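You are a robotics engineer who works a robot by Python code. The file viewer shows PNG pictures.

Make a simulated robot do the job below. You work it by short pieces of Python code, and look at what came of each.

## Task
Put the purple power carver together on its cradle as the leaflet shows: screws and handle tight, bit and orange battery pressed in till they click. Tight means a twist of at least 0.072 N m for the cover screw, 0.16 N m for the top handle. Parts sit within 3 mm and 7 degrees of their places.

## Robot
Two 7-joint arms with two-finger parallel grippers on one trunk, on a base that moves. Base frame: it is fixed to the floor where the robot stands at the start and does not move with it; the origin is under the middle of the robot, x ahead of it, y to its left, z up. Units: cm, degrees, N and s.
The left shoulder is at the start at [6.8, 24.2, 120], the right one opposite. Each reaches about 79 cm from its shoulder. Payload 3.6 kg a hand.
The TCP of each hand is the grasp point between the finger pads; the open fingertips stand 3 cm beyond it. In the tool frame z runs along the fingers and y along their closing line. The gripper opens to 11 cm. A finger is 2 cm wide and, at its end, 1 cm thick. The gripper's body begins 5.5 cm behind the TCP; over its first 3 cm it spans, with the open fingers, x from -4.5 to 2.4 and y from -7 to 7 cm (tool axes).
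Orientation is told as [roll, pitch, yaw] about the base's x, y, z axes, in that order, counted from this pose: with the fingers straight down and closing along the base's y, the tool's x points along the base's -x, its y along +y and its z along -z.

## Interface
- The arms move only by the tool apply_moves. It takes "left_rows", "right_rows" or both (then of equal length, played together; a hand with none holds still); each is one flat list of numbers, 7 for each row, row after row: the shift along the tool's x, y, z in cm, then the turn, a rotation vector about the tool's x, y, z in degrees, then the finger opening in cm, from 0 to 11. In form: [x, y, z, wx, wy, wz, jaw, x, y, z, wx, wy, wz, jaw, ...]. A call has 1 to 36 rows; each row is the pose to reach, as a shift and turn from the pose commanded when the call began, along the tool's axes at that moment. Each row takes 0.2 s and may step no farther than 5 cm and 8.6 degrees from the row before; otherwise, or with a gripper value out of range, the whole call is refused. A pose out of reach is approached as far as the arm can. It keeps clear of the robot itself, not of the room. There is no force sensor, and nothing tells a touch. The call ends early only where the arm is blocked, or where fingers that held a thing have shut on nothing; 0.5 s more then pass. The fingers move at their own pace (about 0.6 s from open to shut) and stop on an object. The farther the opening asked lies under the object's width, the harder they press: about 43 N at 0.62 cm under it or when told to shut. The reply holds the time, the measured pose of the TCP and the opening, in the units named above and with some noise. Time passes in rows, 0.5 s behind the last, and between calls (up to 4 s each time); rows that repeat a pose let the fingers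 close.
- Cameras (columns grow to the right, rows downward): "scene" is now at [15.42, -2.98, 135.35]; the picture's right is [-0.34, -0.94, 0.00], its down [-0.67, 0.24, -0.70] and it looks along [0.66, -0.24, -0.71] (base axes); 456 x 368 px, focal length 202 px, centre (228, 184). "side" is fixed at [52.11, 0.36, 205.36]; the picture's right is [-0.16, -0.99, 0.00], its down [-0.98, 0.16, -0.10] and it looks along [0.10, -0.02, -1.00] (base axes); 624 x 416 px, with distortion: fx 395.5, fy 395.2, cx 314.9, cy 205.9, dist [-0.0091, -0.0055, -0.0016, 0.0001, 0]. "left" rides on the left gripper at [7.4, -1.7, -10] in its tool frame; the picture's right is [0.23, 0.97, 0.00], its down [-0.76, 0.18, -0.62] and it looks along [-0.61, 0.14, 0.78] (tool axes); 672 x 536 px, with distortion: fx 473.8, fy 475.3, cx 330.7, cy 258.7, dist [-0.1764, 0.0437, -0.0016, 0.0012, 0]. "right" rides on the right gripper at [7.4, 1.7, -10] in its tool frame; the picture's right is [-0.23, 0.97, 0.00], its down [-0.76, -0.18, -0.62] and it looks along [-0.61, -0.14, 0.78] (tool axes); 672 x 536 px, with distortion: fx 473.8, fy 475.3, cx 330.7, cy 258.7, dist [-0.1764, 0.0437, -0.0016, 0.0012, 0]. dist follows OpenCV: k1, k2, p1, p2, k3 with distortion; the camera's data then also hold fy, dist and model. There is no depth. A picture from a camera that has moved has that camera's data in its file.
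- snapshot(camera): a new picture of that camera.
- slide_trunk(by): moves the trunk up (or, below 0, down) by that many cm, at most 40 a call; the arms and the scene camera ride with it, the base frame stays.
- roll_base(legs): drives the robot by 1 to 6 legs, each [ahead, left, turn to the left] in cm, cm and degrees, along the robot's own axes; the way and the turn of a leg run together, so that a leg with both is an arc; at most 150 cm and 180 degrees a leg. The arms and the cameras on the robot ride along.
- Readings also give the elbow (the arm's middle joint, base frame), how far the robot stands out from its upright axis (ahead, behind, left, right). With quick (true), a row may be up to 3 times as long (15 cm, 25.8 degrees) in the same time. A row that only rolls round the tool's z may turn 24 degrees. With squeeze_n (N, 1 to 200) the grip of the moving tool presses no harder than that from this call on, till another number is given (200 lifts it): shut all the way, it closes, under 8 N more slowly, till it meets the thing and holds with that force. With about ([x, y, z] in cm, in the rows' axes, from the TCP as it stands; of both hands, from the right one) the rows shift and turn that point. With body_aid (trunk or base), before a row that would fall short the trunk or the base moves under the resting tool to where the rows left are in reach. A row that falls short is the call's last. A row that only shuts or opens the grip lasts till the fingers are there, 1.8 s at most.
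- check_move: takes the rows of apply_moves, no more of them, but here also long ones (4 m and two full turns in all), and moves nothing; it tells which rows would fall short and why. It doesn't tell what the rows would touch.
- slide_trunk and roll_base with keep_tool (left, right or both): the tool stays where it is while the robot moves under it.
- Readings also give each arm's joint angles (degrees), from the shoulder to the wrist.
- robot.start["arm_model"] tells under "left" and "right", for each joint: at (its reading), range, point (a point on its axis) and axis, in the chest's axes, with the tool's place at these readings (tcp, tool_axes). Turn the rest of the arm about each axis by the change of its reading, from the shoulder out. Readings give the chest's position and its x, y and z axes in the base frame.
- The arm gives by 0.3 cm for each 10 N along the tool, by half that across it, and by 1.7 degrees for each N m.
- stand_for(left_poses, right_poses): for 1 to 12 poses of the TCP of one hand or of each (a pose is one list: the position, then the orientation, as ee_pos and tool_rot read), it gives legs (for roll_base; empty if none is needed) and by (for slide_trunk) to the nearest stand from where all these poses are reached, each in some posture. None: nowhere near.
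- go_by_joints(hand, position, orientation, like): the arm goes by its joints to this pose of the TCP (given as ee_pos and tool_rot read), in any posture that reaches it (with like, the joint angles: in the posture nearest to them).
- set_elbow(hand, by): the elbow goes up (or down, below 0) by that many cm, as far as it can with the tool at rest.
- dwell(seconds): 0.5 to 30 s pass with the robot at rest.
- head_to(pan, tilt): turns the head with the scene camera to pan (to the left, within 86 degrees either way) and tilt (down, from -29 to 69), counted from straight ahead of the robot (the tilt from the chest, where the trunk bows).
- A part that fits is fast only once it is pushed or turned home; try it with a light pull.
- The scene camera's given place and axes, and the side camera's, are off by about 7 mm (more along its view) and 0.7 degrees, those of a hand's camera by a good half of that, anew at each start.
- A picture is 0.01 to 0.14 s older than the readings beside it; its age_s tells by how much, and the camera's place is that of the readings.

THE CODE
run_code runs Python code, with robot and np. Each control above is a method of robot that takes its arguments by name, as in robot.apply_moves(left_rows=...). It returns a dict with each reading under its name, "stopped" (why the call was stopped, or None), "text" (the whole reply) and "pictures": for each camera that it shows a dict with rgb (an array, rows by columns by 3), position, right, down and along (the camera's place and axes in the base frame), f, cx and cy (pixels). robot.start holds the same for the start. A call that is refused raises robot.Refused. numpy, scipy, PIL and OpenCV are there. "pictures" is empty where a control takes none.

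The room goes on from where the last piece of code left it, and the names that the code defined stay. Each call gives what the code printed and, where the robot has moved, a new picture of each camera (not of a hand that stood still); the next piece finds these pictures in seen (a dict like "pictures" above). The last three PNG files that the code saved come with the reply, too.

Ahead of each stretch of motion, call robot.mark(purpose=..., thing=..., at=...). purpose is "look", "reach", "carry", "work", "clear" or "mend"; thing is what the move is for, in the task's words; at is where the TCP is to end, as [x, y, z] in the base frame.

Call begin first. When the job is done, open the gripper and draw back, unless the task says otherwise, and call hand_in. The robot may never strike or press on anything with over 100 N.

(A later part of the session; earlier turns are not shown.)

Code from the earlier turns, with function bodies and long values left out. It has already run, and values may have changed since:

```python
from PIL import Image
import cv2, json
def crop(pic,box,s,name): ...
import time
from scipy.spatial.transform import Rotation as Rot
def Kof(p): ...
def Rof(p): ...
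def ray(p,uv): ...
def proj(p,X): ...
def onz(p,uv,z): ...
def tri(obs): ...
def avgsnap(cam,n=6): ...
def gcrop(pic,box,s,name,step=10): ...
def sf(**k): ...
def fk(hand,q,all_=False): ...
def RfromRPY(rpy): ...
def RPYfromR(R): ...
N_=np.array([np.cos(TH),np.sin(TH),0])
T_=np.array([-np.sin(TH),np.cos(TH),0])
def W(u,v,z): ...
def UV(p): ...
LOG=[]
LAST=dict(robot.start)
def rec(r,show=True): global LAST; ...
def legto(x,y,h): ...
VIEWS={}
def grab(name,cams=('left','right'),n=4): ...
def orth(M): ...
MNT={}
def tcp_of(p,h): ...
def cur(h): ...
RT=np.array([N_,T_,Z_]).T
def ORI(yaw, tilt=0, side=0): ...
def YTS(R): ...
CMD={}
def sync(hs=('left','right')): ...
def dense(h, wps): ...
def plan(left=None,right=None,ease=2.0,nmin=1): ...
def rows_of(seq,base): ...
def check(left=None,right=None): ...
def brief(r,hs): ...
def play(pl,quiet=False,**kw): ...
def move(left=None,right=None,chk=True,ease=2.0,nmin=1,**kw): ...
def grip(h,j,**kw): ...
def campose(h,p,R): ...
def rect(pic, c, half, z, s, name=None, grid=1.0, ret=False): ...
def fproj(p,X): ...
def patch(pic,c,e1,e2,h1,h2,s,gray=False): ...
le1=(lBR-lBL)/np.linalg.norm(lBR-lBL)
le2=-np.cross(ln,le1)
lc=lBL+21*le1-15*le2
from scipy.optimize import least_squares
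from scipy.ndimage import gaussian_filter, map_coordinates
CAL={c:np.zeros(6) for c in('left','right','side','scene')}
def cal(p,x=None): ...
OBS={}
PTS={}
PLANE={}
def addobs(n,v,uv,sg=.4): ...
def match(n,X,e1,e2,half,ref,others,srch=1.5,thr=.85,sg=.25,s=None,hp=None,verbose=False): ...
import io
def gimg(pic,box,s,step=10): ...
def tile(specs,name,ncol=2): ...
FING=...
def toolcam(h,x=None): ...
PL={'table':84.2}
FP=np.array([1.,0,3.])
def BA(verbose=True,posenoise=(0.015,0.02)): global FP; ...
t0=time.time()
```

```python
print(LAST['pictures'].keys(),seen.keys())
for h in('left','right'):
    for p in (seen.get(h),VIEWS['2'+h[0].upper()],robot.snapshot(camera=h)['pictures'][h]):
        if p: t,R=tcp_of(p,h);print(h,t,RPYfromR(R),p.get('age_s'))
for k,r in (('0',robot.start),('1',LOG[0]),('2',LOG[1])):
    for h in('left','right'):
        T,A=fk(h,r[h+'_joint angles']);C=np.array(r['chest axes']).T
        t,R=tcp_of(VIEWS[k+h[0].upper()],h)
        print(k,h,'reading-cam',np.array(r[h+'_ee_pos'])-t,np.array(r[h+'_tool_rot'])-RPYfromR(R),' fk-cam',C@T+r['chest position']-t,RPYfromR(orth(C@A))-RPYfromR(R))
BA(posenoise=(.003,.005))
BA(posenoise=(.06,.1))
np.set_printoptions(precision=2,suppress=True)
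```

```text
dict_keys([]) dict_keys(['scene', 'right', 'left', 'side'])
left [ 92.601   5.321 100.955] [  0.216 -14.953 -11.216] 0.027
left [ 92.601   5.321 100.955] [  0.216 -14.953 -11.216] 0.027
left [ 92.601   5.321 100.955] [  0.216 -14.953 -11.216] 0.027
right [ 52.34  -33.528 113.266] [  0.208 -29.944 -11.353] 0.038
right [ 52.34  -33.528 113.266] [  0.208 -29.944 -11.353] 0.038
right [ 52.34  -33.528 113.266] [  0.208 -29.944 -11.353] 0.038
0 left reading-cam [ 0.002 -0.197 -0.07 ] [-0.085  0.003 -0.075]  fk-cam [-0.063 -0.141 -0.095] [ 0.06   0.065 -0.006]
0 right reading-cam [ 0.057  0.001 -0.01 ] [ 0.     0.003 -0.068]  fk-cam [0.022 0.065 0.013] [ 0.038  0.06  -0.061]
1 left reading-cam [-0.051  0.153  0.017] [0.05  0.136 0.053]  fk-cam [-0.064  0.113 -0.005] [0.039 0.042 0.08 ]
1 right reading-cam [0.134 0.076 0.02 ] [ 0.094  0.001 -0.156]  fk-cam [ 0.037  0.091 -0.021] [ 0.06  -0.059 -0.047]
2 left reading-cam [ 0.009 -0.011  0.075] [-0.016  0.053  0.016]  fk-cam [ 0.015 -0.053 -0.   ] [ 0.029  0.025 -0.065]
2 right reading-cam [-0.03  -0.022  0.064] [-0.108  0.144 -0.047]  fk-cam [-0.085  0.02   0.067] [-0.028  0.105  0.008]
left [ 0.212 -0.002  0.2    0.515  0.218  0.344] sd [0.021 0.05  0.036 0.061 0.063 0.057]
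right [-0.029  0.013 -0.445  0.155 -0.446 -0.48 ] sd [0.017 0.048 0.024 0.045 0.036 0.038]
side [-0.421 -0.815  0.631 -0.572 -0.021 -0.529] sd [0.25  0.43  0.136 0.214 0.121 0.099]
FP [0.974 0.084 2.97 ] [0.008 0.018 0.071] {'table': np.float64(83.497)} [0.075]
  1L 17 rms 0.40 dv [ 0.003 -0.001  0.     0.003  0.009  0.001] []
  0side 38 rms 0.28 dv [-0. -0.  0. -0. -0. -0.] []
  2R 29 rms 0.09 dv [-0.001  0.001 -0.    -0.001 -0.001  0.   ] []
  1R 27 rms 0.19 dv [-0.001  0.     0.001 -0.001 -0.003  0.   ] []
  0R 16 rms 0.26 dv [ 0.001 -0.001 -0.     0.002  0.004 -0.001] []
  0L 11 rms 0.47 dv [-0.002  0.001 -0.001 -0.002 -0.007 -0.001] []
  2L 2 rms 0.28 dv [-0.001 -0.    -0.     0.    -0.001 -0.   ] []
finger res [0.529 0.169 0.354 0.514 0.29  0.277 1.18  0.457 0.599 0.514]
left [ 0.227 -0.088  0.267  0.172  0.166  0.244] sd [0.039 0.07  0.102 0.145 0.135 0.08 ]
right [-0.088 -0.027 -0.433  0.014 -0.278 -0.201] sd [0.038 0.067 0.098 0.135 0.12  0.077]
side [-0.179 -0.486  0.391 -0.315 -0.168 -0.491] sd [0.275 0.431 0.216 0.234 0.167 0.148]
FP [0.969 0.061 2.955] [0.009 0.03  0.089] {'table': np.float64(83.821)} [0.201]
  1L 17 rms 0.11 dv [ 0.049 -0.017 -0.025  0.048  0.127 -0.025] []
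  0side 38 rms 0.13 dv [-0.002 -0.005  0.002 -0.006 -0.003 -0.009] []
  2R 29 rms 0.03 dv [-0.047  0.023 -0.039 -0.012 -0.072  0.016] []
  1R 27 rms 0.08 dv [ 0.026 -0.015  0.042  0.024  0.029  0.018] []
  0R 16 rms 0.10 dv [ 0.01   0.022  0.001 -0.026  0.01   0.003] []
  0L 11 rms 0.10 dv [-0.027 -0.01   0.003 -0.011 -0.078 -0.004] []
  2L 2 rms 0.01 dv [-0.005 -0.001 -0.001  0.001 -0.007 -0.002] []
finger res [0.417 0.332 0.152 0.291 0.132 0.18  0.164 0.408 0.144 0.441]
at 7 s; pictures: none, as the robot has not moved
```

```python
import scipy.linalg as sla
def rod(w):
    w=np.radians(w);th=np.sqrt(w@w);K=np.array([[0,-w[2],w[1]],[w[2],0,-w[0]],[-w[1],w[0],0]])
    return np.eye(3)+K+.5*K@K if th<1e-6 else np.eye(3)+np.sin(th)/th*K+(1-np.cos(th))/th**2*K@K
def Rz(a):
    a=np.radians(a);c,s_=np.cos(a),np.sin(a);return np.array([[c,-s_,0],[s_,c,0],[0,0,1.]])
def fuse(h,pic,r):
    t1,R1=tcp_of(pic,h);t2=np.array(r[h+'_ee_pos']);R2=RfromRPY(r[h+'_tool_rot'])
    T,A=fk(h,r[h+'_joint angles']);C=orth(np.array(r['chest axes']).T);t3=C@T+r['chest position'];R3=orth(C@A)
    FKD.append((h,t3-(t1+t2)/2,t1-t2))
    return (t1+t2+.6*t3)/2.6,orth(R1+R2+.6*R3)
FKD=[]
def cur(h): return fuse(h,robot.snapshot(camera=h)['pictures'][h],LAST)
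PAR={};PRI={};FAC={}
def par(n,val,sg=None):
    PAR[n]=np.array(val,float).ravel(); PRI[n]=(PAR[n].copy(),np.ones(len(PAR[n]))*(np.array(sg,float) if sg is not None else 30.))
for c in('left','right','side','scene'):
    par('cal_'+c,np.zeros(6),np.array([.3,.3,.4,.35,.35,.35])*(1 if c in('left','right') else 2));PAR['cal_'+c]=CAL[c].copy()
def regview(v,r):
    q=VIEWS[v]
    if q['cam'] in MNT: q['pose']=fuse(q['cam'],q,r); par('dv_'+v,np.zeros(6),[.04,.04,.04,.05,.05,.05])
    else: q['Rc']=Rof(q); par('dv_'+v,np.zeros(6),.05 if q['cam']=='scene' else .001)
    q['K'],q['d']=Kof(q)
for k,r in (('0',robot.start),('1',LOG[0]),('2',LOG[1])):
    for v in VIEWS:
        if v[0]==k: regview(v,r)
def grab(name,cams=('left','right'),n=3):
    for c in cams:
        q=avgsnap(c,n);q['cam']=c;v=name+c[0].upper() if c in MNT else name+c
        if c in MNT: q['w']=LAST[c+'_width'];q['cmd']=CMD[c]
        VIEWS[v]=q;regview(v,LAST)
def toolpose(v,P=None):
    P=P or PAR;p,R=VIEWS[v]['pose'];d=P['dv_'+v];return p+d[:3],rod(d[3:])@R
def camat(h,p,R,P):
    t,M=MNT[h];Rc=M@R.T;x=P['cal_'+h];return p+R@t+Rc.T@x[:3],rod(x[3:]).T@Rc
def camof(v,P=None):
    P=P or PAR;q=VIEWS[v];h=q['cam']
    if h in MNT: return camat(h,*toolpose(v,P),P)
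    x=P['cal_'+h]+P['dv_'+v];return q['position']+q['Rc'].T@x[:3],rod(x[3:]).T@q['Rc']
def pj(q,cam,X):
    K,d=q['K'],q['d'];c=(X-cam[0])@cam[1].T
    x=c[:,0]/c[:,2];y=c[:,1]/c[:,2];r2=x*x+y*y;k=1+d[0]*r2+d[1]*r2*r2
    return np.stack([K[0,0]*(x*k+2*d[2]*x*y+d[3]*(r2+2*x*x))+K[0,2],K[1,1]*(y*k+d[2]*(r2+2*y*y)+2*d[3]*x*y)+K[1,2]],1)
def cal(v,x=None):
    q=dict(VIEWS[v]);o,Rc=camof(v);q['position']=o;q['right'],q['down'],q['along']=Rc;return q
def vpars(v): return ['cal_'+VIEWS[v]['cam'],'dv_'+v]
par('fp',[1,0,3],[.1,.05,.03]);par('table',[84.],2)
def fingf(P):
    tc={h:camat(h,np.zeros(3),np.eye(3),P) for h in MNT};f=P['fp']
    return np.array([pj(VIEWS['0L'],tc[h],np.array([[sx*f[0],sy*(w/2+f[1]),f[2]]]))[0]-uv for h,w,sx,sy,uv in FING]).ravel()/.5
FAC['fing']=(['cal_left','cal_right','fp'],fingf)
def syncpts():
    cnt={}
    for (n,v) in OBS: cnt.setdefault(n,[]).append(v)
    for k in [k for k in FAC if k[0]=='pt']: del FAC[k]
    for n,vs in cnt.items():
        if len(vs)<2: continue
        if 'p_'+n not in PAR: par('p_'+n,tri([(cal(v),OBS[(n,v)][0]) for v in vs])[0] if n not in PTS else PTS[n],10)
        for v in vs: FAC[('pt',n,v)]=(vpars(v)+['p_'+n],lambda P,n=n,v=v:(pj(VIEWS[v],camof(v,P),P['p_'+n][None])[0]-OBS[(n,v)][0])/OBS[(n,v)][1])
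        if n in PLANE: FAC[('pt',n,'plane')]=(['p_'+n,PLANE[n]],lambda P,n=n:(P['p_'+n][2:]-P[PLANE[n]])/.005)
COV={}
def solve(free=None,it=4,quiet=True):
    names=list(PAR) if free is None else [n for n in PAR if n in free];off={};N=0
    for n in names: off[n]=N;N+=len(PAR[n])
    for k in range(it):
        H=np.zeros((N,N));g=np.zeros(N);cost=0
        for n in names:
            i=np.arange(off[n],off[n]+len(PAR[n]));w=1/PRI[n][1]**2;H[i,i]+=w;g[i]+=w*(PAR[n]-PRI[n][0])
        for key,(ps,f) in FAC.items():
            ps=[p for p in dict.fromkeys(ps) if p in off]
            if not ps: continue
            r0=f(PAR);J=[];idx=[]
            for p in ps:
                x=PAR[p]
                for j in range(len(x)):
                    if PRI[p][1][j]<2e-4: continue
                    x[j]+=1e-4;J.append((f(PAR)-r0)/1e-4);x[j]-=1e-4;idx.append(off[p]+j)
            if not idx: continue
            J=np.array(J).T;w=1/(1+(r0/1.5)**2) if key[0] in('pt','e') else np.ones(len(r0));H[np.ix_(idx,idx)]+=J.T@(J*w[:,None]);g[idx]+=J.T@(w*r0);cost+=(w*r0**2).sum()
        dx=-np.linalg.solve(H,g)
        for n in names: PAR[n]+=dx[off[n]:off[n]+len(PAR[n])]
        if not quiet: print('it',k,round(cost,1),round(abs(dx).max(),4))
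        if abs(dx).max()<2e-3: break
    COV['C']=np.linalg.inv(H);COV['off']=off
def sd(n):
    o=COV['off'].get(n);return None if o is None else np.sqrt(np.diag(COV['C'])[o:o+len(PAR[n])])
def show(*ns):
    with np.printoptions(precision=3,suppress=True,linewidth=170):
        for n in ns: print(n,PAR[n],'sd',sd(n))
O0=39.8*N_
INST={}  # name -> (model fn, shape block, hand, ref view)
def inst(n,model,shape,pose,sg,hand=None,ref=None,ontable=None):
    INST[n]=(model,shape,hand,ref);par('o_'+n,list(pose)+[0]*(6-len(pose)),sg)
    if ontable is not None: FAC[('on',n)]=(['o_'+n,'table'],lambda P:(P['o_'+n][2:3]-P['table']-ontable)/.01)
def opose(n,v=None,P=None):
    P=P or PAR;x=P['o_'+n];p=O0+RT@x[:3];R=RT@rod(np.array([x[4],x[5],0.]))@Rz(x[3]);_,_,h,ref=INST[n]
    if h and v:
        p0,R0_=toolpose(ref,P);p1,R1=toolpose(hv(v,h),P) if isinstance(v,str) else v;D=R1@R0_.T;p=p1+D@(p-p0);R=D@R
    return p,R
def hv(v,h): return v.replace('side','L').replace('scene','L')[:-1]+h[0].upper()
def opars(n,v):
    m,sh,h,ref=INST[n];return vpars(v)+['o_'+n,sh]+(['dv_'+ref,'dv_'+hv(v,h)] if h else [])
def cpts(n,v,cs,P=None):
    P=P or PAR;m,sh,h,ref=INST[n];p,R=opose(n,v,P);cam=camof(v,P);co=R.T@(cam[0]-p)
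    return pj(VIEWS[v],cam,np.vstack([m(P[sh],c,t,co) for c,t in cs])@R.T+p)
EDG={}
def edges(n,v,spec,rad=3,sp=2.,ming=2.5,sg=.5,excl=None,keep=False):
    # spec: list of curve or (curve,t0,t1[,polarity]); polarity +1: brighter to the right of the curve's run in the picture
    q=VIEWS[v]
    if 'f32' not in q: q['f32']=gaussian_filter(q['rgb'].astype(np.float32),(.5,.5,0))
    cs=[];Q=[];Nn=[];H_,W_=q['rgb'].shape[:2]
    for it in spec:
        it=(it,0,1) if isinstance(it,str) else it;c,t0,t1=it[:3];pol=it[3] if len(it)>3 else 0
        tt=np.linspace(t0,t1,200);u=cpts(n,v,[(c,tt)]);L=np.r_[0,np.cumsum(np.minimum(np.linalg.norm(np.diff(u,axis=0),axis=1),20))]
        m=int(np.clip(L[-1]/sp,3,160));t=np.interp((np.arange(m)+.5)/m*L[-1],L,tt)
        u=cpts(n,v,[(c,t)]);d=cpts(n,v,[(c,t+1e-4)])-u;d/=np.linalg.norm(d,axis=1)[:,None]+1e-12;nn=np.stack([-d[:,1],d[:,0]],1)
        o=np.arange(-rad-.5,rad+.51,.125);prof=0
        for k in(-.7,0,.7):
            XY=(u[:,None]+o[None,:,None]*nn[:,None]+k*d[:,None]).astype(np.float32);prof=prof+cv2.remap(q['f32'],XY[...,0],XY[...,1],cv2.INTER_CUBIC)/3
        G3=gaussian_filter(prof,(0,3,0),order=(0,1,0),mode='nearest')*8;G=np.sqrt((G3**2).mean(2))
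        if pol: G=G*(np.sign(G3.mean(2))==pol)
        ok=[];
        for i in range(m):
            g=G[i];pk=[j for j in range(4,len(o)-4) if g[j]>=g[j-1] and g[j]>g[j+1] and g[j]>ming]
            if not pk: continue
            j=max(pk,key=lambda j:np.sqrt(g[j])*np.exp(-.5*(o[j]/(.8*rad))**2));e=u[i]+nn[i]*(o[j]+.125*.5*(g[j-1]-g[j+1])/(g[j-1]-2*g[j]+g[j+1]-1e-9))
            if not(3<e[0]<W_-4 and 3<e[1]<H_-4): continue
            if q['cam'] in MNT and gmask(v)[int(e[1]+.5),int(e[0]+.5)]: continue
            if excl is not None and excl[int(e[1]+.5),int(e[0]+.5)]: continue
            ok.append(i);Q.append(e);Nn.append(nn[i])
        if ok: cs.append((c,t[ok]))
    if not cs: FAC.pop(('e',n,v),None);EDG.pop((n,v),None);return
    Q=np.array(Q);Nn=np.array(Nn);EDG[(n,v)]=(cs,Q,Nn,spec)
    FAC[('e',n,v)]=(opars(n,v),lambda P:((cpts(n,v,cs,P)-Q)*Nn).sum(1)/sg)
def gmask(v):
    q=VIEWS[v]
    if 'gm' not in q:
        a=gaussian_filter(q['rgb'].astype(np.float32),(1,1,0));m=((a[...,1]>1.16*a[...,0]+1)&(a[...,1]>a[...,2]*.97)).astype(np.uint8)
        m=cv2.morphologyEx(m,cv2.MORPH_OPEN,np.ones((5,5)));nl,lab,st,_=cv2.connectedComponentsWithStats(m);m=np.isin(lab,[i for i in range(1,nl) if st[i,4]>2500]).astype(np.uint8)
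        q['gm']=cv2.dilate(m,np.ones((9,9)))>0
    return q['gm']
def over(v,items,box=None,s=None,pad=12,size=800,gain=1.):
    L=[]
    for it in items:
        n,spec=(it,EDG[(it,v)][3]) if isinstance(it,str) else it
        for c in spec:
            c=(c,0,1) if isinstance(c,str) else c;L.append(cpts(n,v,[(c[0],np.linspace(c[1],c[2],200))]))
    if box is None:
        A=np.vstack(L);box=(int(max(0,A[:,0].min()-pad)),int(max(0,A[:,1].min()-pad)),int(min(672,A[:,0].max()+pad)),int(min(536,A[:,1].max()+pad)))
    s=s or min(12,size/max(box[2]-box[0],box[3]-box[1]));src=VIEWS[v]['rgb']
    if gain!=1: src=(255*(src/255.)**(1/gain)).astype(np.uint8)
    im=np.array(gimg(src,box,s,10 if s>5 else 20 if s>2.2 else 50))
    f=lambda u:((np.clip(u,-2000,2000)-box[:2]+.5)*s-.5)
    for u in L: cv2.polylines(im,[np.round(f(u)*16).astype(np.int32)],False,(0,255,255),1,cv2.LINE_AA,4)
    for it in items:
        if isinstance(it,str):
            for e in f(EDG[(it,v)][1]): cv2.circle(im,(int(round(e[0])),int(round(e[1]))),1,(255,0,255),-1)
    return im
def erms(n,v):
    r=FAC[('e',n,v)][1](PAR)*.5;return '%s/%s n=%d med=%.2f'%(n,v,len(r),np.median(abs(r)))
def circ(c,r,t): a=2*np.pi*t;return np.stack([c[0]+r*np.cos(a),c[1]+r*np.sin(a),c[2]+0*a],1)
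def line(a,b,t): a=np.array(a,float);return a+np.outer(t,np.array(b,float)-a)
def silh(c,r0,r1,z0,z1,sgn,t,co):
    d=co[:2]-np.array(c[:2]);D=np.hypot(*d);re=r0+(r1-r0)*(co[2]-z0)/(z1-z0);a=np.arctan2(d[1],d[0])+sgn*np.arccos(np.clip(re/D,-1,1));e=np.array([np.cos(a),np.sin(a)])
    return line([c[0]+r0*e[0],c[1]+r0*e[1],z0],[c[0]+r1*e[0],c[1]+r1*e[1],z1],t)
# gear: x axis toward the flat of the hole
def m_gear(S,c,t,co):
    rm,ra,ph,h,rh,fl,pr,pa,rp,hp,rb=S;pc=(pr*np.cos(np.radians(pa)),pr*np.sin(np.radians(pa)))
    if c in('top','bot'):
        w=np.abs(((t*360-ph)/15+.5)%1-.5)*2;return circ((0,0,h if c=='top' else 0),rm+ra*np.clip((.5-w)*2.8,-1,1),t)
    if c=='hole': return circ((0,0,h),rh,t)
    if c=='holeb': return circ((0,0,0),rh,t)
    if c=='flat': k=np.sqrt(rh**2-fl**2);return line((fl,-k,h),(fl,k,h),t)
    if c=='pin': return circ((*pc,hp),rp,t)
    if c=='boss': return circ((*pc,h),rb,t)
    if c in('pin+','pin-'): return silh(pc,rp,rp,h+.3,hp,1 if c[-1]=='+' else -1,t,co)
syncpts();t0=time.time();solve(it=6,quiet=False);print(time.time()-t0);show('cal_left','cal_right','fp','table');print(UV(PAR['p_gpin0']))
g=UV(onz(cal('2L'),(333,111.5),PAR['table'][0]+1));print(g)
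rect(cal('2L'),g[:2],3,g[2],150,'a.png');
```

```text
it 0 489.3 0.2827
it 1 27.0 0.0415
it 2 14.9 0.0018
0.35798144340515137
cal_left [ 0.218 -0.151  0.33   0.049  0.194  0.235] sd [0.025 0.035 0.068 0.1   0.082 0.066]
cal_right [-0.074 -0.072 -0.372 -0.042 -0.318 -0.241] sd [0.027 0.033 0.064 0.09  0.08  0.065]
fp [0.967 0.05  2.997] sd [0.008 0.022 0.029]
table [83.724] sd [0.138]
[56.83 23.71 86.25]
[57.16 24.56 84.72]
at 7 s; pictures: a.png
```

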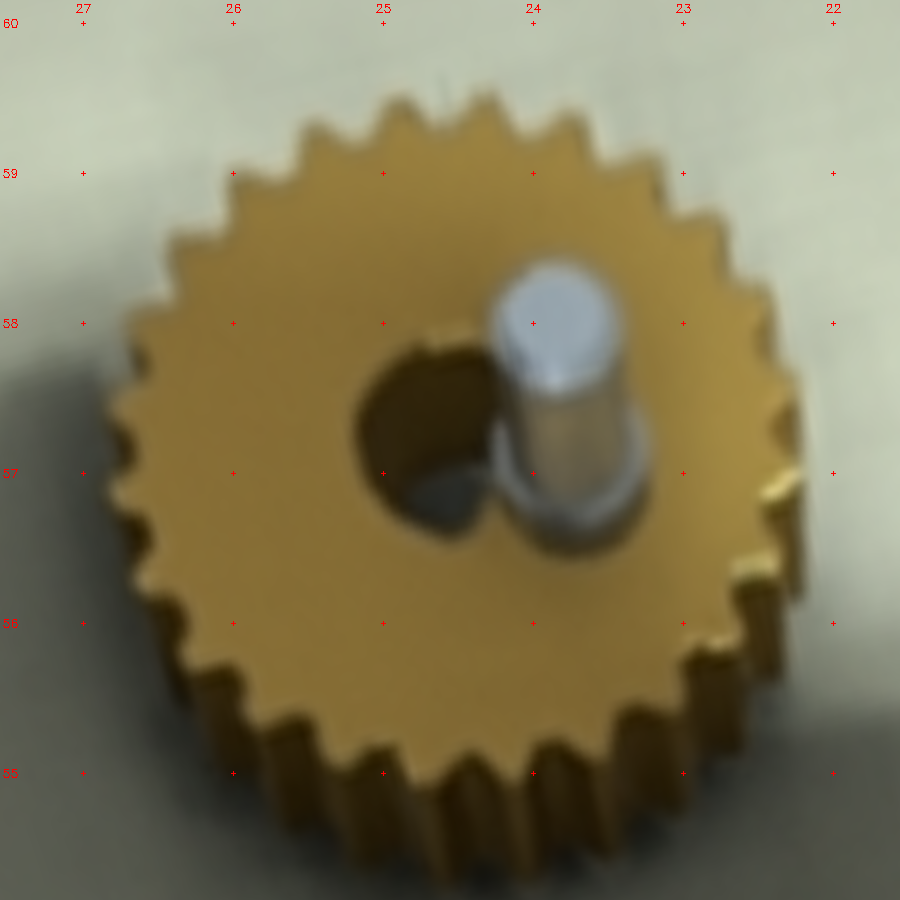

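```python
def tipto(X,R,d=3.0): return np.array(X)-R[:,2]*d
Rg=ORI(-12,15); pg=tipto(W(57.2,24.55,84.45),Rg,2.7)
Rp=ORI(30,15)
check(left=[dict(p=pg,R=Rg),dict(p=W(50,22,102)),dict(p=W(16,10,103),R=Rp),dict(p=tipto(W(16.8,10.2,92),Rp,2.7))])
robot.mark(purpose='reach',thing='crank gear',at=list(pg))
move(left=[dict(p=pg-Rg[:,2]*3.0,R=Rg,j=6.4,v=3)])
grab('3',('left',))
```

```text
check 19 rows: every row is in reach
check 7 rows: every row is in reach
t 8.7 stopped None chest z 120.25
  NOTE left joints allow a turn about the tool's z of [20.0, -350.0]
  left uvz [55.57 25.21 89.99] yts [-11.9   15.01  -0.07] err [-0.18  0.35  0.04] rerr [-0.06  0.01  0.08] w 6.47 q [88.3, 47.1, -97.0, 76.8, -125.8, 76.0, -154.3] elbow [ 32.67  47.33 115.52]
at 9 s; pictures: scene, left, side
```

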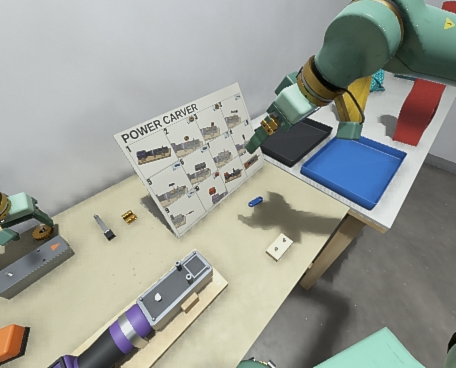

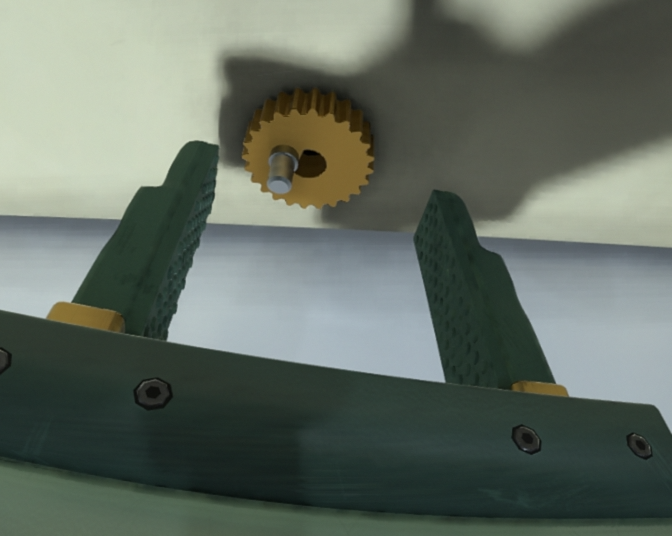

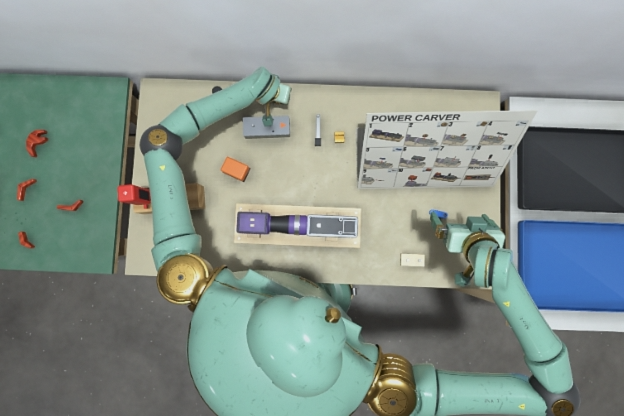

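```python
par('s_gear',[2.19,.11,0,1.0,.67,.45,.85,45,.39,2.45,.53],[.2,.05,8,.3,.1,.1,.2,20,.1,.4,.1])
inst('gear0',m_gear,'s_gear',[57.2,24.54,PAR['table'][0],228],[1,1,1,15,1e-4,1e-4],ontable=0)
PAR['s_gear'][2]=6
def circfit_init(n,v,pairs):
    # pairs: (curve,t,pixel) used as temporary point ties
    cs=[(c,np.array([t])) for c,t,_ in pairs];U=np.array([u for _,_,u in pairs],float)
    FAC[('tmp',n,v)]=(opars(n,v),lambda P:(cpts(n,v,cs,P)-U).ravel()/.7)
def tie(n,v,pairs,sg=.7):
    # pairs: (function of shape or object point, pixel)
    U=np.array([u for _,u in pairs],float);sh=INST[n][1]
    def f(P):
        p,R=opose(n,v,P);X=np.array([a(P[sh]) if callable(a) else a for a,_ in pairs],float);return (pj(VIEWS[v],camof(v,P),X@R.T+p)-U).ravel()/sg
    FAC[('tmp',n,v)]=(opars(n,v),f)
def untie():
    for k in [k for k in FAC if k[0]=='tmp']: del FAC[k]
tile([('3L',(230,75,390,220),7)],'a.png')
rect(cal('3L'),g[:2],3,g[2],150,'b.png');
```

```text
at 9 s; pictures: a.png, b.png
```

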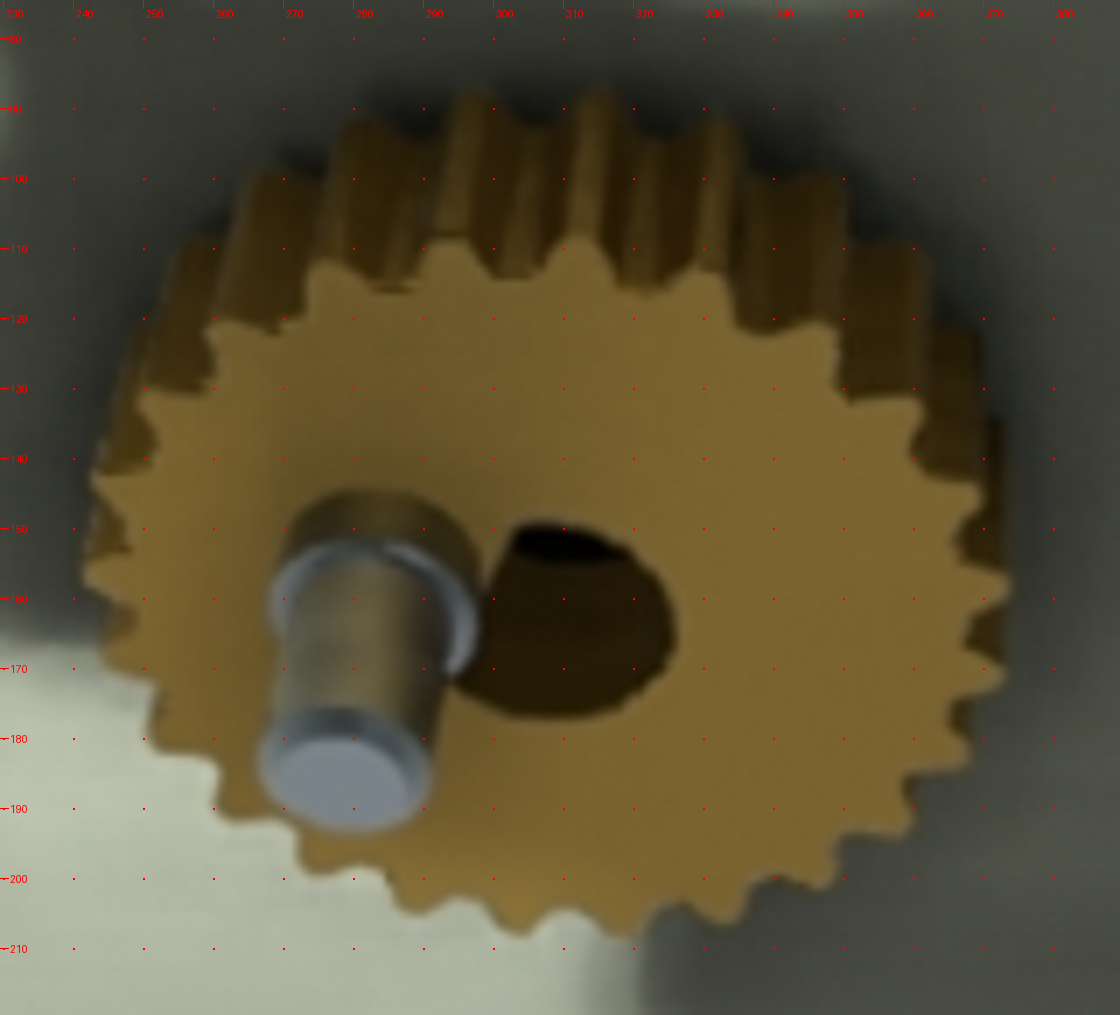

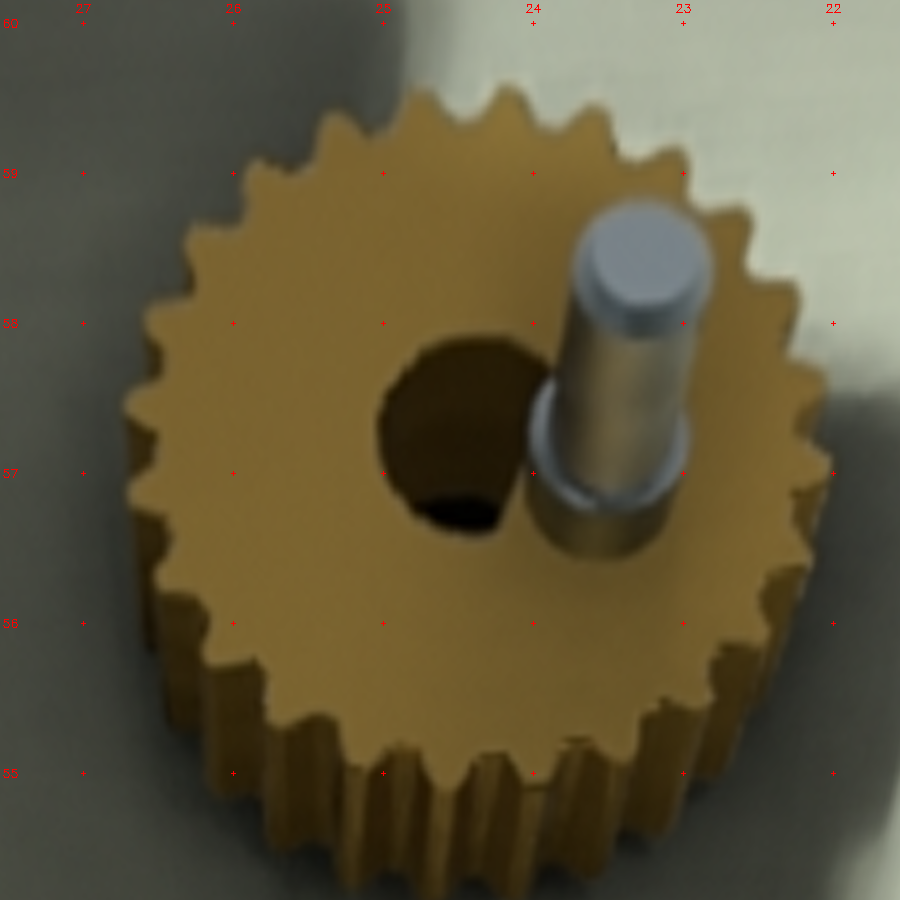

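```python
def m_gear(S,c,t,co):
    rm,ra,h,rh,fl,pr,rp,hp,rb,rt,hb=S;pc=(pr,0)
    if c in('top','bot'):
        w=np.abs((t*24+.5)%1-.5)*2;return circ((0,0,h if c=='top' else 0),rm+ra*np.clip((.5-w)*3.2,-1,1),t)
    if c=='hole': return circ((0,0,h),rh,t)
    if c=='holeb': return circ((0,0,0),rh,t)
    if c=='flat': k=np.sqrt(rh**2-fl**2);return line((fl,-k,h),(fl,k,h),t)
    if c=='pin': return circ((*pc,hp),rt,t)
    if c=='boss': return circ((*pc,h),rb,t)
    if c=='bosst': return circ((*pc,hb),rb,t)
    if c in('pin+','pin-'): return silh(pc,rp,rp,hb+.3,hp-.15,1 if c[-1]=='+' else -1,t,co)
par('s_gear',[2.22,.11,1.0,.67,.35,.88,.4,2.5,.53,.31,1.4],[.2,.05,.3,.1,.1,.2,.1,.4,.1,.1,.3])
inst('gear0',m_gear,'s_gear',[57.22,24.4,PAR['table'][0],251.2],[1,1,1,15,1e-4,1e-4],ontable=0)
ctr=lambda S:(0,0,S[2]);pin=lambda S:(S[5],0,S[7])
def tooth(k,top=1): return lambda S:((S[0]+S[1])*np.cos(np.radians(15*k)),(S[0]+S[1])*np.sin(np.radians(15*k)),S[2]*top)
def r2p(v,c,half,z,s,px,py): return fproj(cal(v),W(c[0]+half-py/s,c[1]+half-px/s,z))[0]
tie('gear0','3L',[(ctr,r2p('3L',g,3,g[2],150,478,437)),(pin,(278.8,186)),(tooth(-5),(312.3,108.5)),(tooth(-5,0),(315,87.5)),(tooth(1),(241.5,157)),(tooth(13),(373,171))])
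tie('gear0','2L',[(ctr,r2p('2L',g,3,g[2],150,455,438)),(pin,(318.5,120.3))])
tie('gear0','1L',[(pin,(443.3,290.6))])
for v in('1L','2L'): OBS.pop(('gpin0',v))
syncpts();solve(it=6)
nb=(180-251)/360
for rad in(2.5,1.5):
    edges('gear0','3L',['top',('bot',nb-.12,nb+.12),('hole',.2,.82),('flat',.05,.4),('pin',nb-.25,nb+.25),'pin+','pin-',('boss',nb-.2,nb+.15),('bosst',nb-.2,nb+.15),('holeb',nb+.42,nb+.55)],rad=rad)
    edges('gear0','2L',['top',('hole',.25,.8),('boss',nb-.15,nb+.15)],rad=rad)
    edges('gear0','1L',[('top',nb+.3,nb+.7),('hole',.35,.7)],rad=rad)
    untie();solve()
show('s_gear','o_gear0','table','cal_left','dv_3L','dv_2L');print([erms('gear0',v) for v in('1L','2L','3L')])
tile([over('3L',['gear0']),over('2L',['gear0'])],'a.png')
```

```text
s_gear [2.18  0.104 1.177 0.644 0.33  0.853 0.398 2.674 0.509 0.306 1.527] sd [0.009 0.002 0.008 0.004 0.009 0.006 0.005 0.025 0.006 0.014 0.014]
o_gear0 [ 56.999  24.424  83.897 249.716   0.      0.   ] sd [0.075 0.031 0.089 0.089 0.    0.   ]
table [83.897] sd [0.089]
cal_left [ 0.247 -0.188  0.351 -0.079  0.098  0.166] sd [0.018 0.027 0.066 0.062 0.057 0.053]
dv_3L [ 0.039  0.011  0.019 -0.014 -0.05  -0.021] sd [0.032 0.031 0.033 0.047 0.047 0.047]
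dv_2L [-0.028 -0.035 -0.008 -0.024 -0.002  0.014] sd [0.03  0.028 0.036 0.048 0.048 0.047]
['gear0/1L n=27 med=0.17', 'gear0/2L n=162 med=0.14', 'gear0/3L n=318 med=0.20']
at 9 s; pictures: a.png
```

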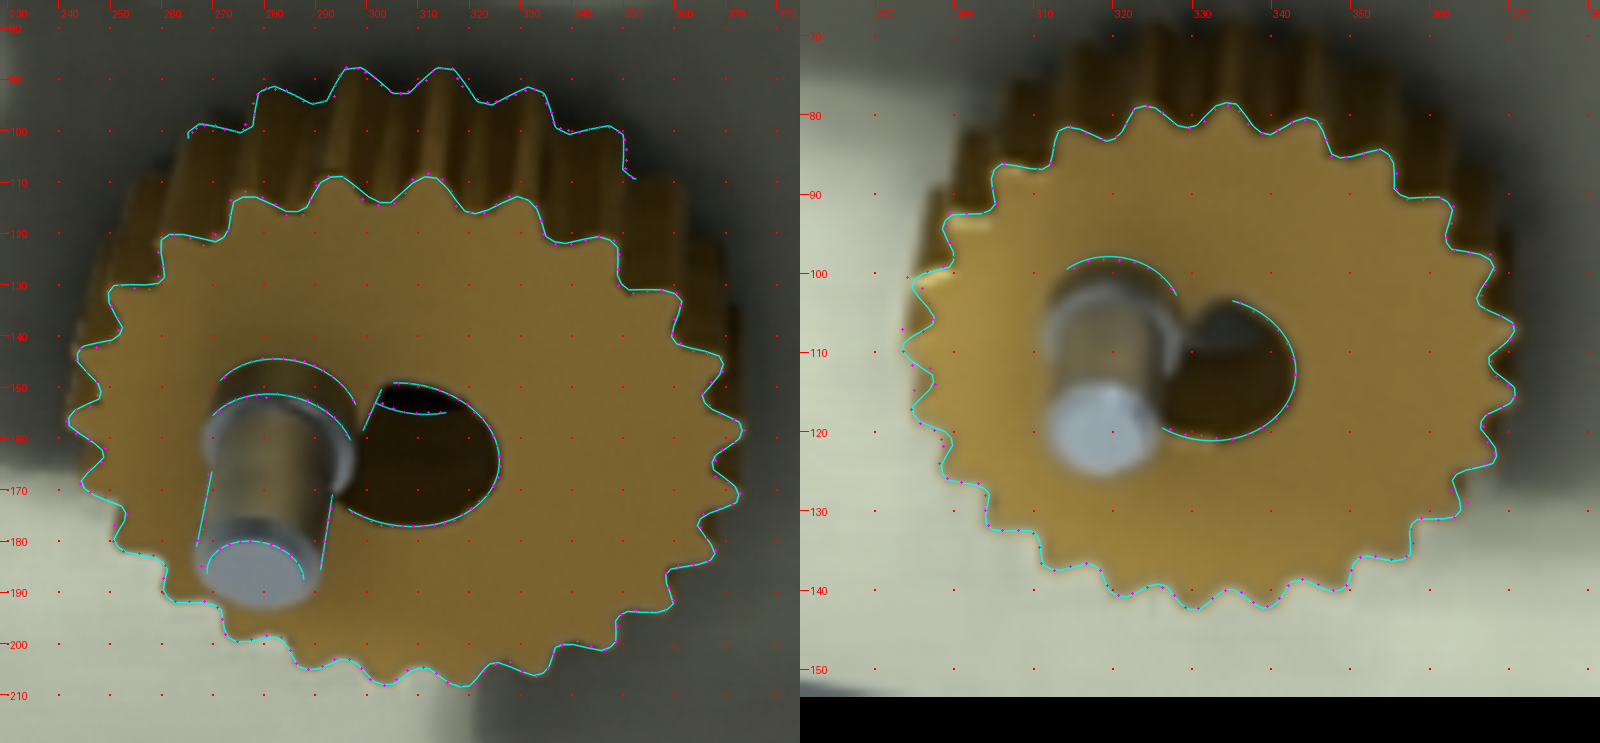

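```python
def adapt(v,g=1.):
    h=VIEWS[v]['cam'];p,R=toolpose(v);CMD[h]=(CMD[h][0]+g*(p-CMD[h][0]),orth(CMD[h][1]+g*.6*(R-CMD[h][1])))
adapt('3L');adapt('2R')
Rg=ORI(-12.8,15);o=PAR['o_gear0'];pg=tipto(W(o[0],o[1],o[2]+.85),Rg,2.65)
move(left=[dict(p=pg,R=Rg,j=5.6,v=1.5)],chk=False)
grip('left',0,squeeze_n=25)
grab('4',('left',))
```

```text
t 9.8 stopped None chest z 120.25
  NOTE left joints allow a turn about the tool's z of [20.0, -350.0]
  left uvz [56.37 24.55 87.23] yts [-12.81  14.69   0.1 ] err [ 0.04 -0.02 -0.08] rerr [0.16 0.29 0.02] w 5.67 q [85.3, 43.8, -96.8, 71.0, -124.6, 72.7, -156.1] elbow [ 32.52  45.59 114.47]
t 10.8 stopped None chest z 120.25
  NOTE left joints allow a turn about the tool's z of [20.0, -350.0]
  left uvz [56.4  24.66 87.21] yts [-12.86  14.59   0.08] err [ 0.07  0.08 -0.1 ] rerr [ 0.17  0.38 -0.04] w 4.37 q [85.3, 43.7, -96.8, 70.8, -124.4, 72.7, -156.3] elbow [ 32.63  45.6  114.14]
at 11 s; pictures: scene, left, side
```

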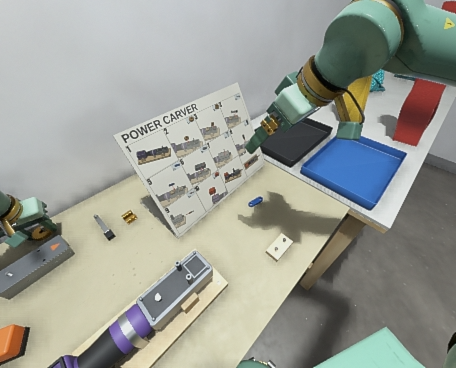

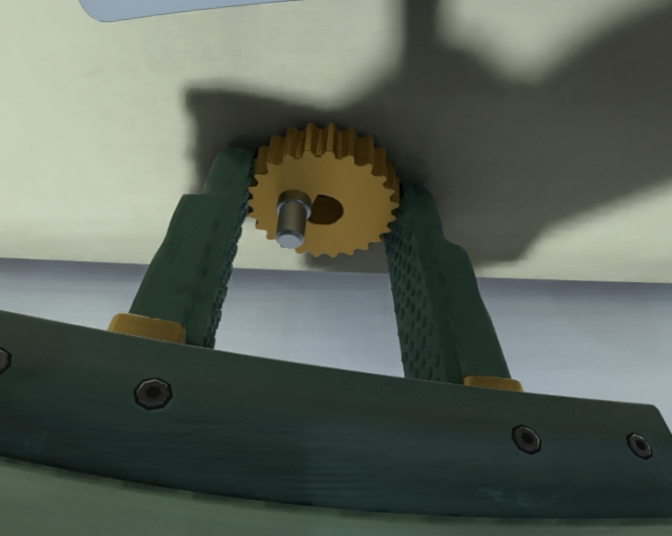

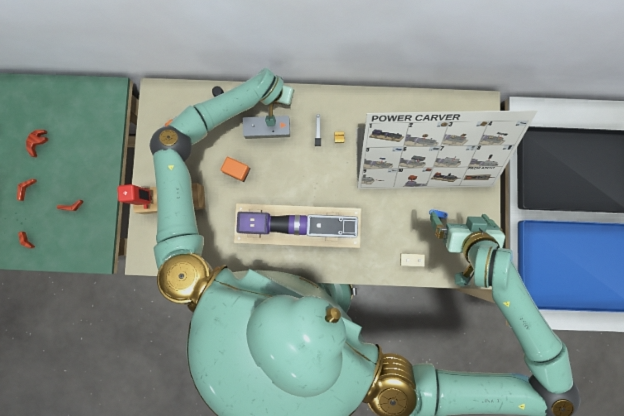

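```python
o=PAR['o_gear0']
inst('gear1',m_gear,'s_gear',o,[.3,.3,.1,3,1,1],hand='left',ref='4L')
GS=['top',('bot',nb-.14,nb+.1),('hole',.2,.82),('flat',.05,.4),('pin',nb-.25,nb+.25),'pin+','pin-',('boss',nb-.2,nb+.15),('bosst',nb-.2,nb+.15)]
for rad in(4,2.5,1.5):
    edges('gear1','4L',GS,rad=rad);solve(['o_gear1'])
solve();show('o_gear0','o_gear1','s_gear','dv_4L');print(erms('gear1','4L'))
tile([over('4L',['gear1'])],'a.png')
Rp=ORI(7.5,14.7)
for z in(100,96,91.5): check(left=[dict(p=W(52,22,102)),dict(p=W(16,10,105),R=Rp),dict(p=tipto(W(16.8,10.2,z),Rp,2.7))])
for yw,tl,p in[(-270,25,(22,-20,104)),(-275,30,(20,-14,101)),(-280,20,(20,-14,104))]:
    check(right=[dict(p=W(15,-23,114),R=ORI(-90,0)),dict(p=W(16,-22,112),R=ORI(-180,0)),dict(p=W(*p),R=ORI(yw,tl))])
```

```text
o_gear0 [ 56.982  24.42   83.901 249.719   0.      0.   ] sd [0.066 0.03  0.076 0.089 0.    0.   ]
o_gear1 [ 57.065  24.523  83.86  248.837  -0.012   0.122] sd [0.067 0.041 0.062 0.106 0.124 0.12 ]
s_gear [2.177 0.107 1.19  0.647 0.332 0.848 0.398 2.674 0.513 0.301 1.548] sd [0.008 0.002 0.006 0.003 0.006 0.005 0.003 0.017 0.004 0.009 0.01 ]
dv_4L [-0.001 -0.001  0.006 -0.    -0.     0.   ] sd [0.04  0.04  0.038 0.05  0.05  0.05 ]
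gear1/4L n=302 med=0.20
check 15 rows: every row is in reach
check 16 rows: every row is in reach
check 17 rows: every row is in reach
check 39 rows: right hand would fall short: row 14, 15, 16, 17, 18, 19, 20 (row 14: joint 3, 7 at its end (1 is at the shoulder); short by 0.5 cm and 160.0 degrees; another posture of the arm reaches the last pose; with body_aid the robot looks for a place from which the rows are in reach)
check 40 rows: right hand would fall short: row 13, 14, 15, 16, 17, 18, 19, 20 (row 13: joint 3, 7 at its end (1 is at the shoulder); short by 0.4 cm and 167.0 degrees; another posture of the arm reaches the last pose; with body_aid the robot looks for a place from which the rows are in reach)
check 41 rows: right hand would fall short: row 14, 15, 16, 17, 18, 19, 20, 21 (row 14: joint 3, 7 at its end (1 is at the shoulder); short by 0.5 cm and 163.0 degrees; another posture of the arm reaches the last pose; with body_aid the robot looks for a place from which the rows are in reach)
at 11 s; pictures: scene, side, a.png
```

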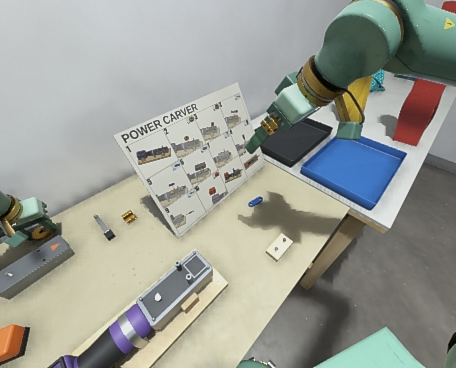

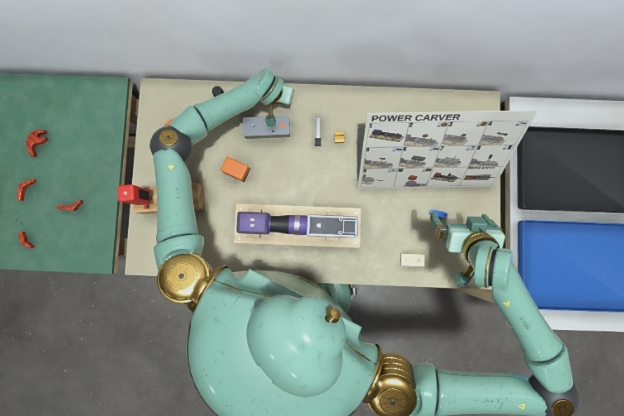

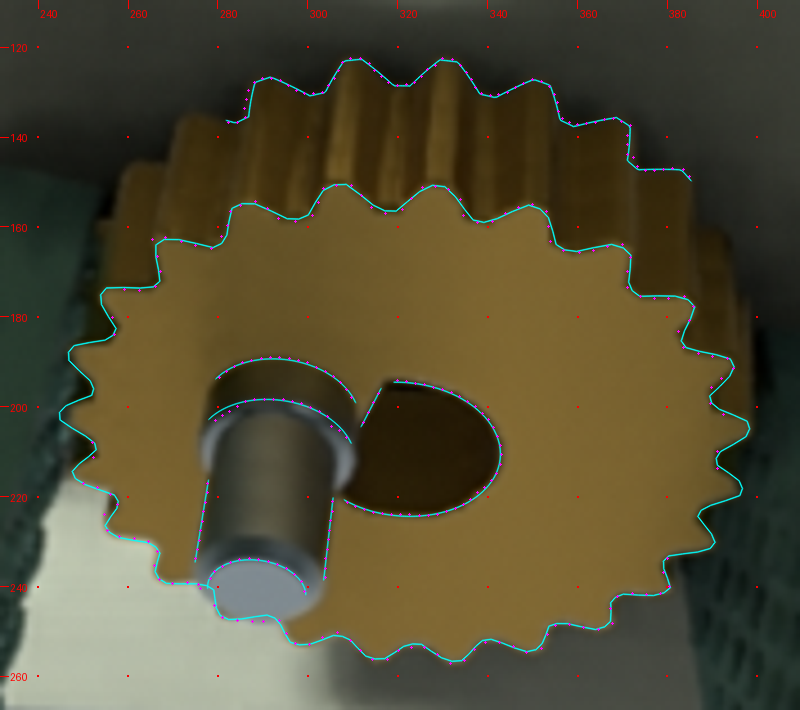

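```python
def rows_of(seq,base):
    p0,R0_=base;rows=[];qp=np.array([0,0,0,1.])
    for p,R,j in seq:
        q=Rot.from_matrix(R0_.T@R).as_quat()
        if q@qp<0:q=-q
        qp=q;n=np.linalg.norm(q[:3]);rv=q[:3]/n*2*np.arctan2(n,q[3]) if n>1e-12 else np.zeros(3)
        rows+=[float(x) for x in list(R0_.T@(p-p0))+list(np.degrees(rv))+[min(11,max(0,j))]]
    return rows
def tool_for(n,p,R):
    # tool pose that puts the held instance n at world pose p,R
    h,ref=INST[n][2:];p0,R0_=toolpose(ref);po,Ro=opose(n);D=R@Ro.T;return p+D@(p0-po),D@R0_
def TP(u,v,z,yaw): return W(u,v,z),RT@Rz(yaw)
ph,Rh=tool_for('gear1',*TP(16.2,9.5,100.5,270));print(UV(ph),YTS(Rh))
robot.mark(purpose='carry',thing='crank gear',at=list(tool_for('gear1',*TP(16.8,10.2,91,270))[0]))
p0=CMD['left'][0]
move(left=[dict(p=p0+np.array([0,0,10.])-1.5*N_,v=3.5,b=6),dict(p=ph+6*N_+2*T_,R=Rh,b=6),dict(p=ph,R=Rh)])
grab('5',('left',))
```

```text
[ 15.52   9.38 103.85] [ 8.3  14.7   0.12]
check 15 rows: every row is in reach
t 14.3 stopped None chest z 120.22
  NOTE left joints allow a turn about the tool's z of [0.0, -260.0]
  left uvz [ 15.32   9.39 103.85] yts [ 8.19 14.68  0.36] err [-0.2   0.01 -0.  ] rerr [ 0.22  0.06 -0.04] w 4.37 q [101.7, 10.4, -88.2, 130.7, -137.8, 128.5, -73.6] elbow [ 31.96  27.61 122.27]
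at 14 s; pictures: scene, left, side
```

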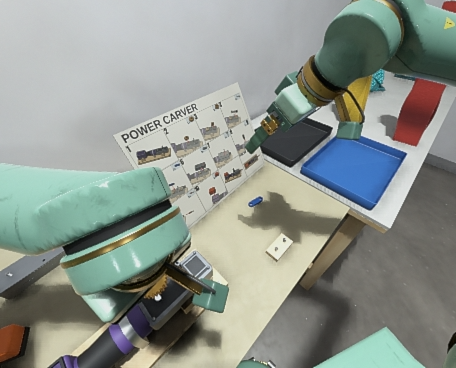

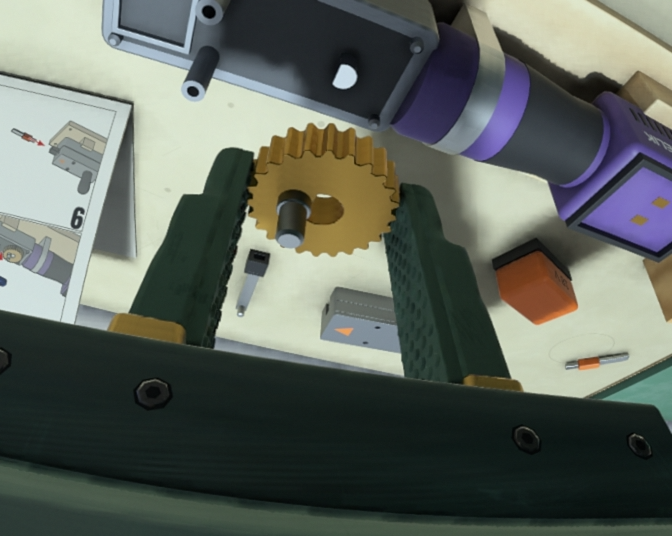

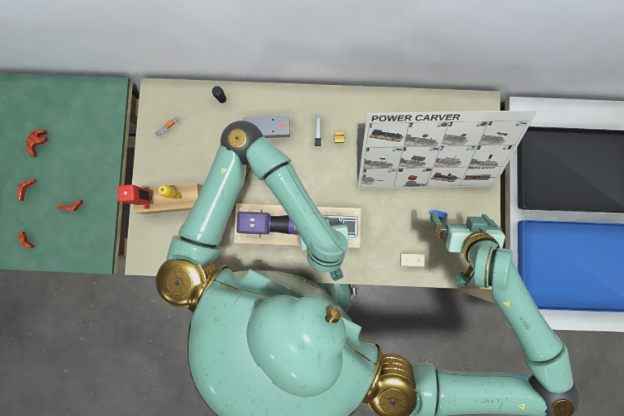

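```python
def gam(v,gain=1.6): return (255*(VIEWS[v]['rgb']/255.)**(1/gain)).astype(np.uint8)
tile([(gam('5L'),(95,0,275,115),8)],'a.png');tile([(gam('5L'),(285,0,455,140),8)],'b.png')
tile([rect(cal(v),(16.8,6.5),(4,8),91,50) for v in('5L','0R','0L','1R')],'c.png')
```

```text
at 14 s; pictures: a.png, b.png, c.png
```

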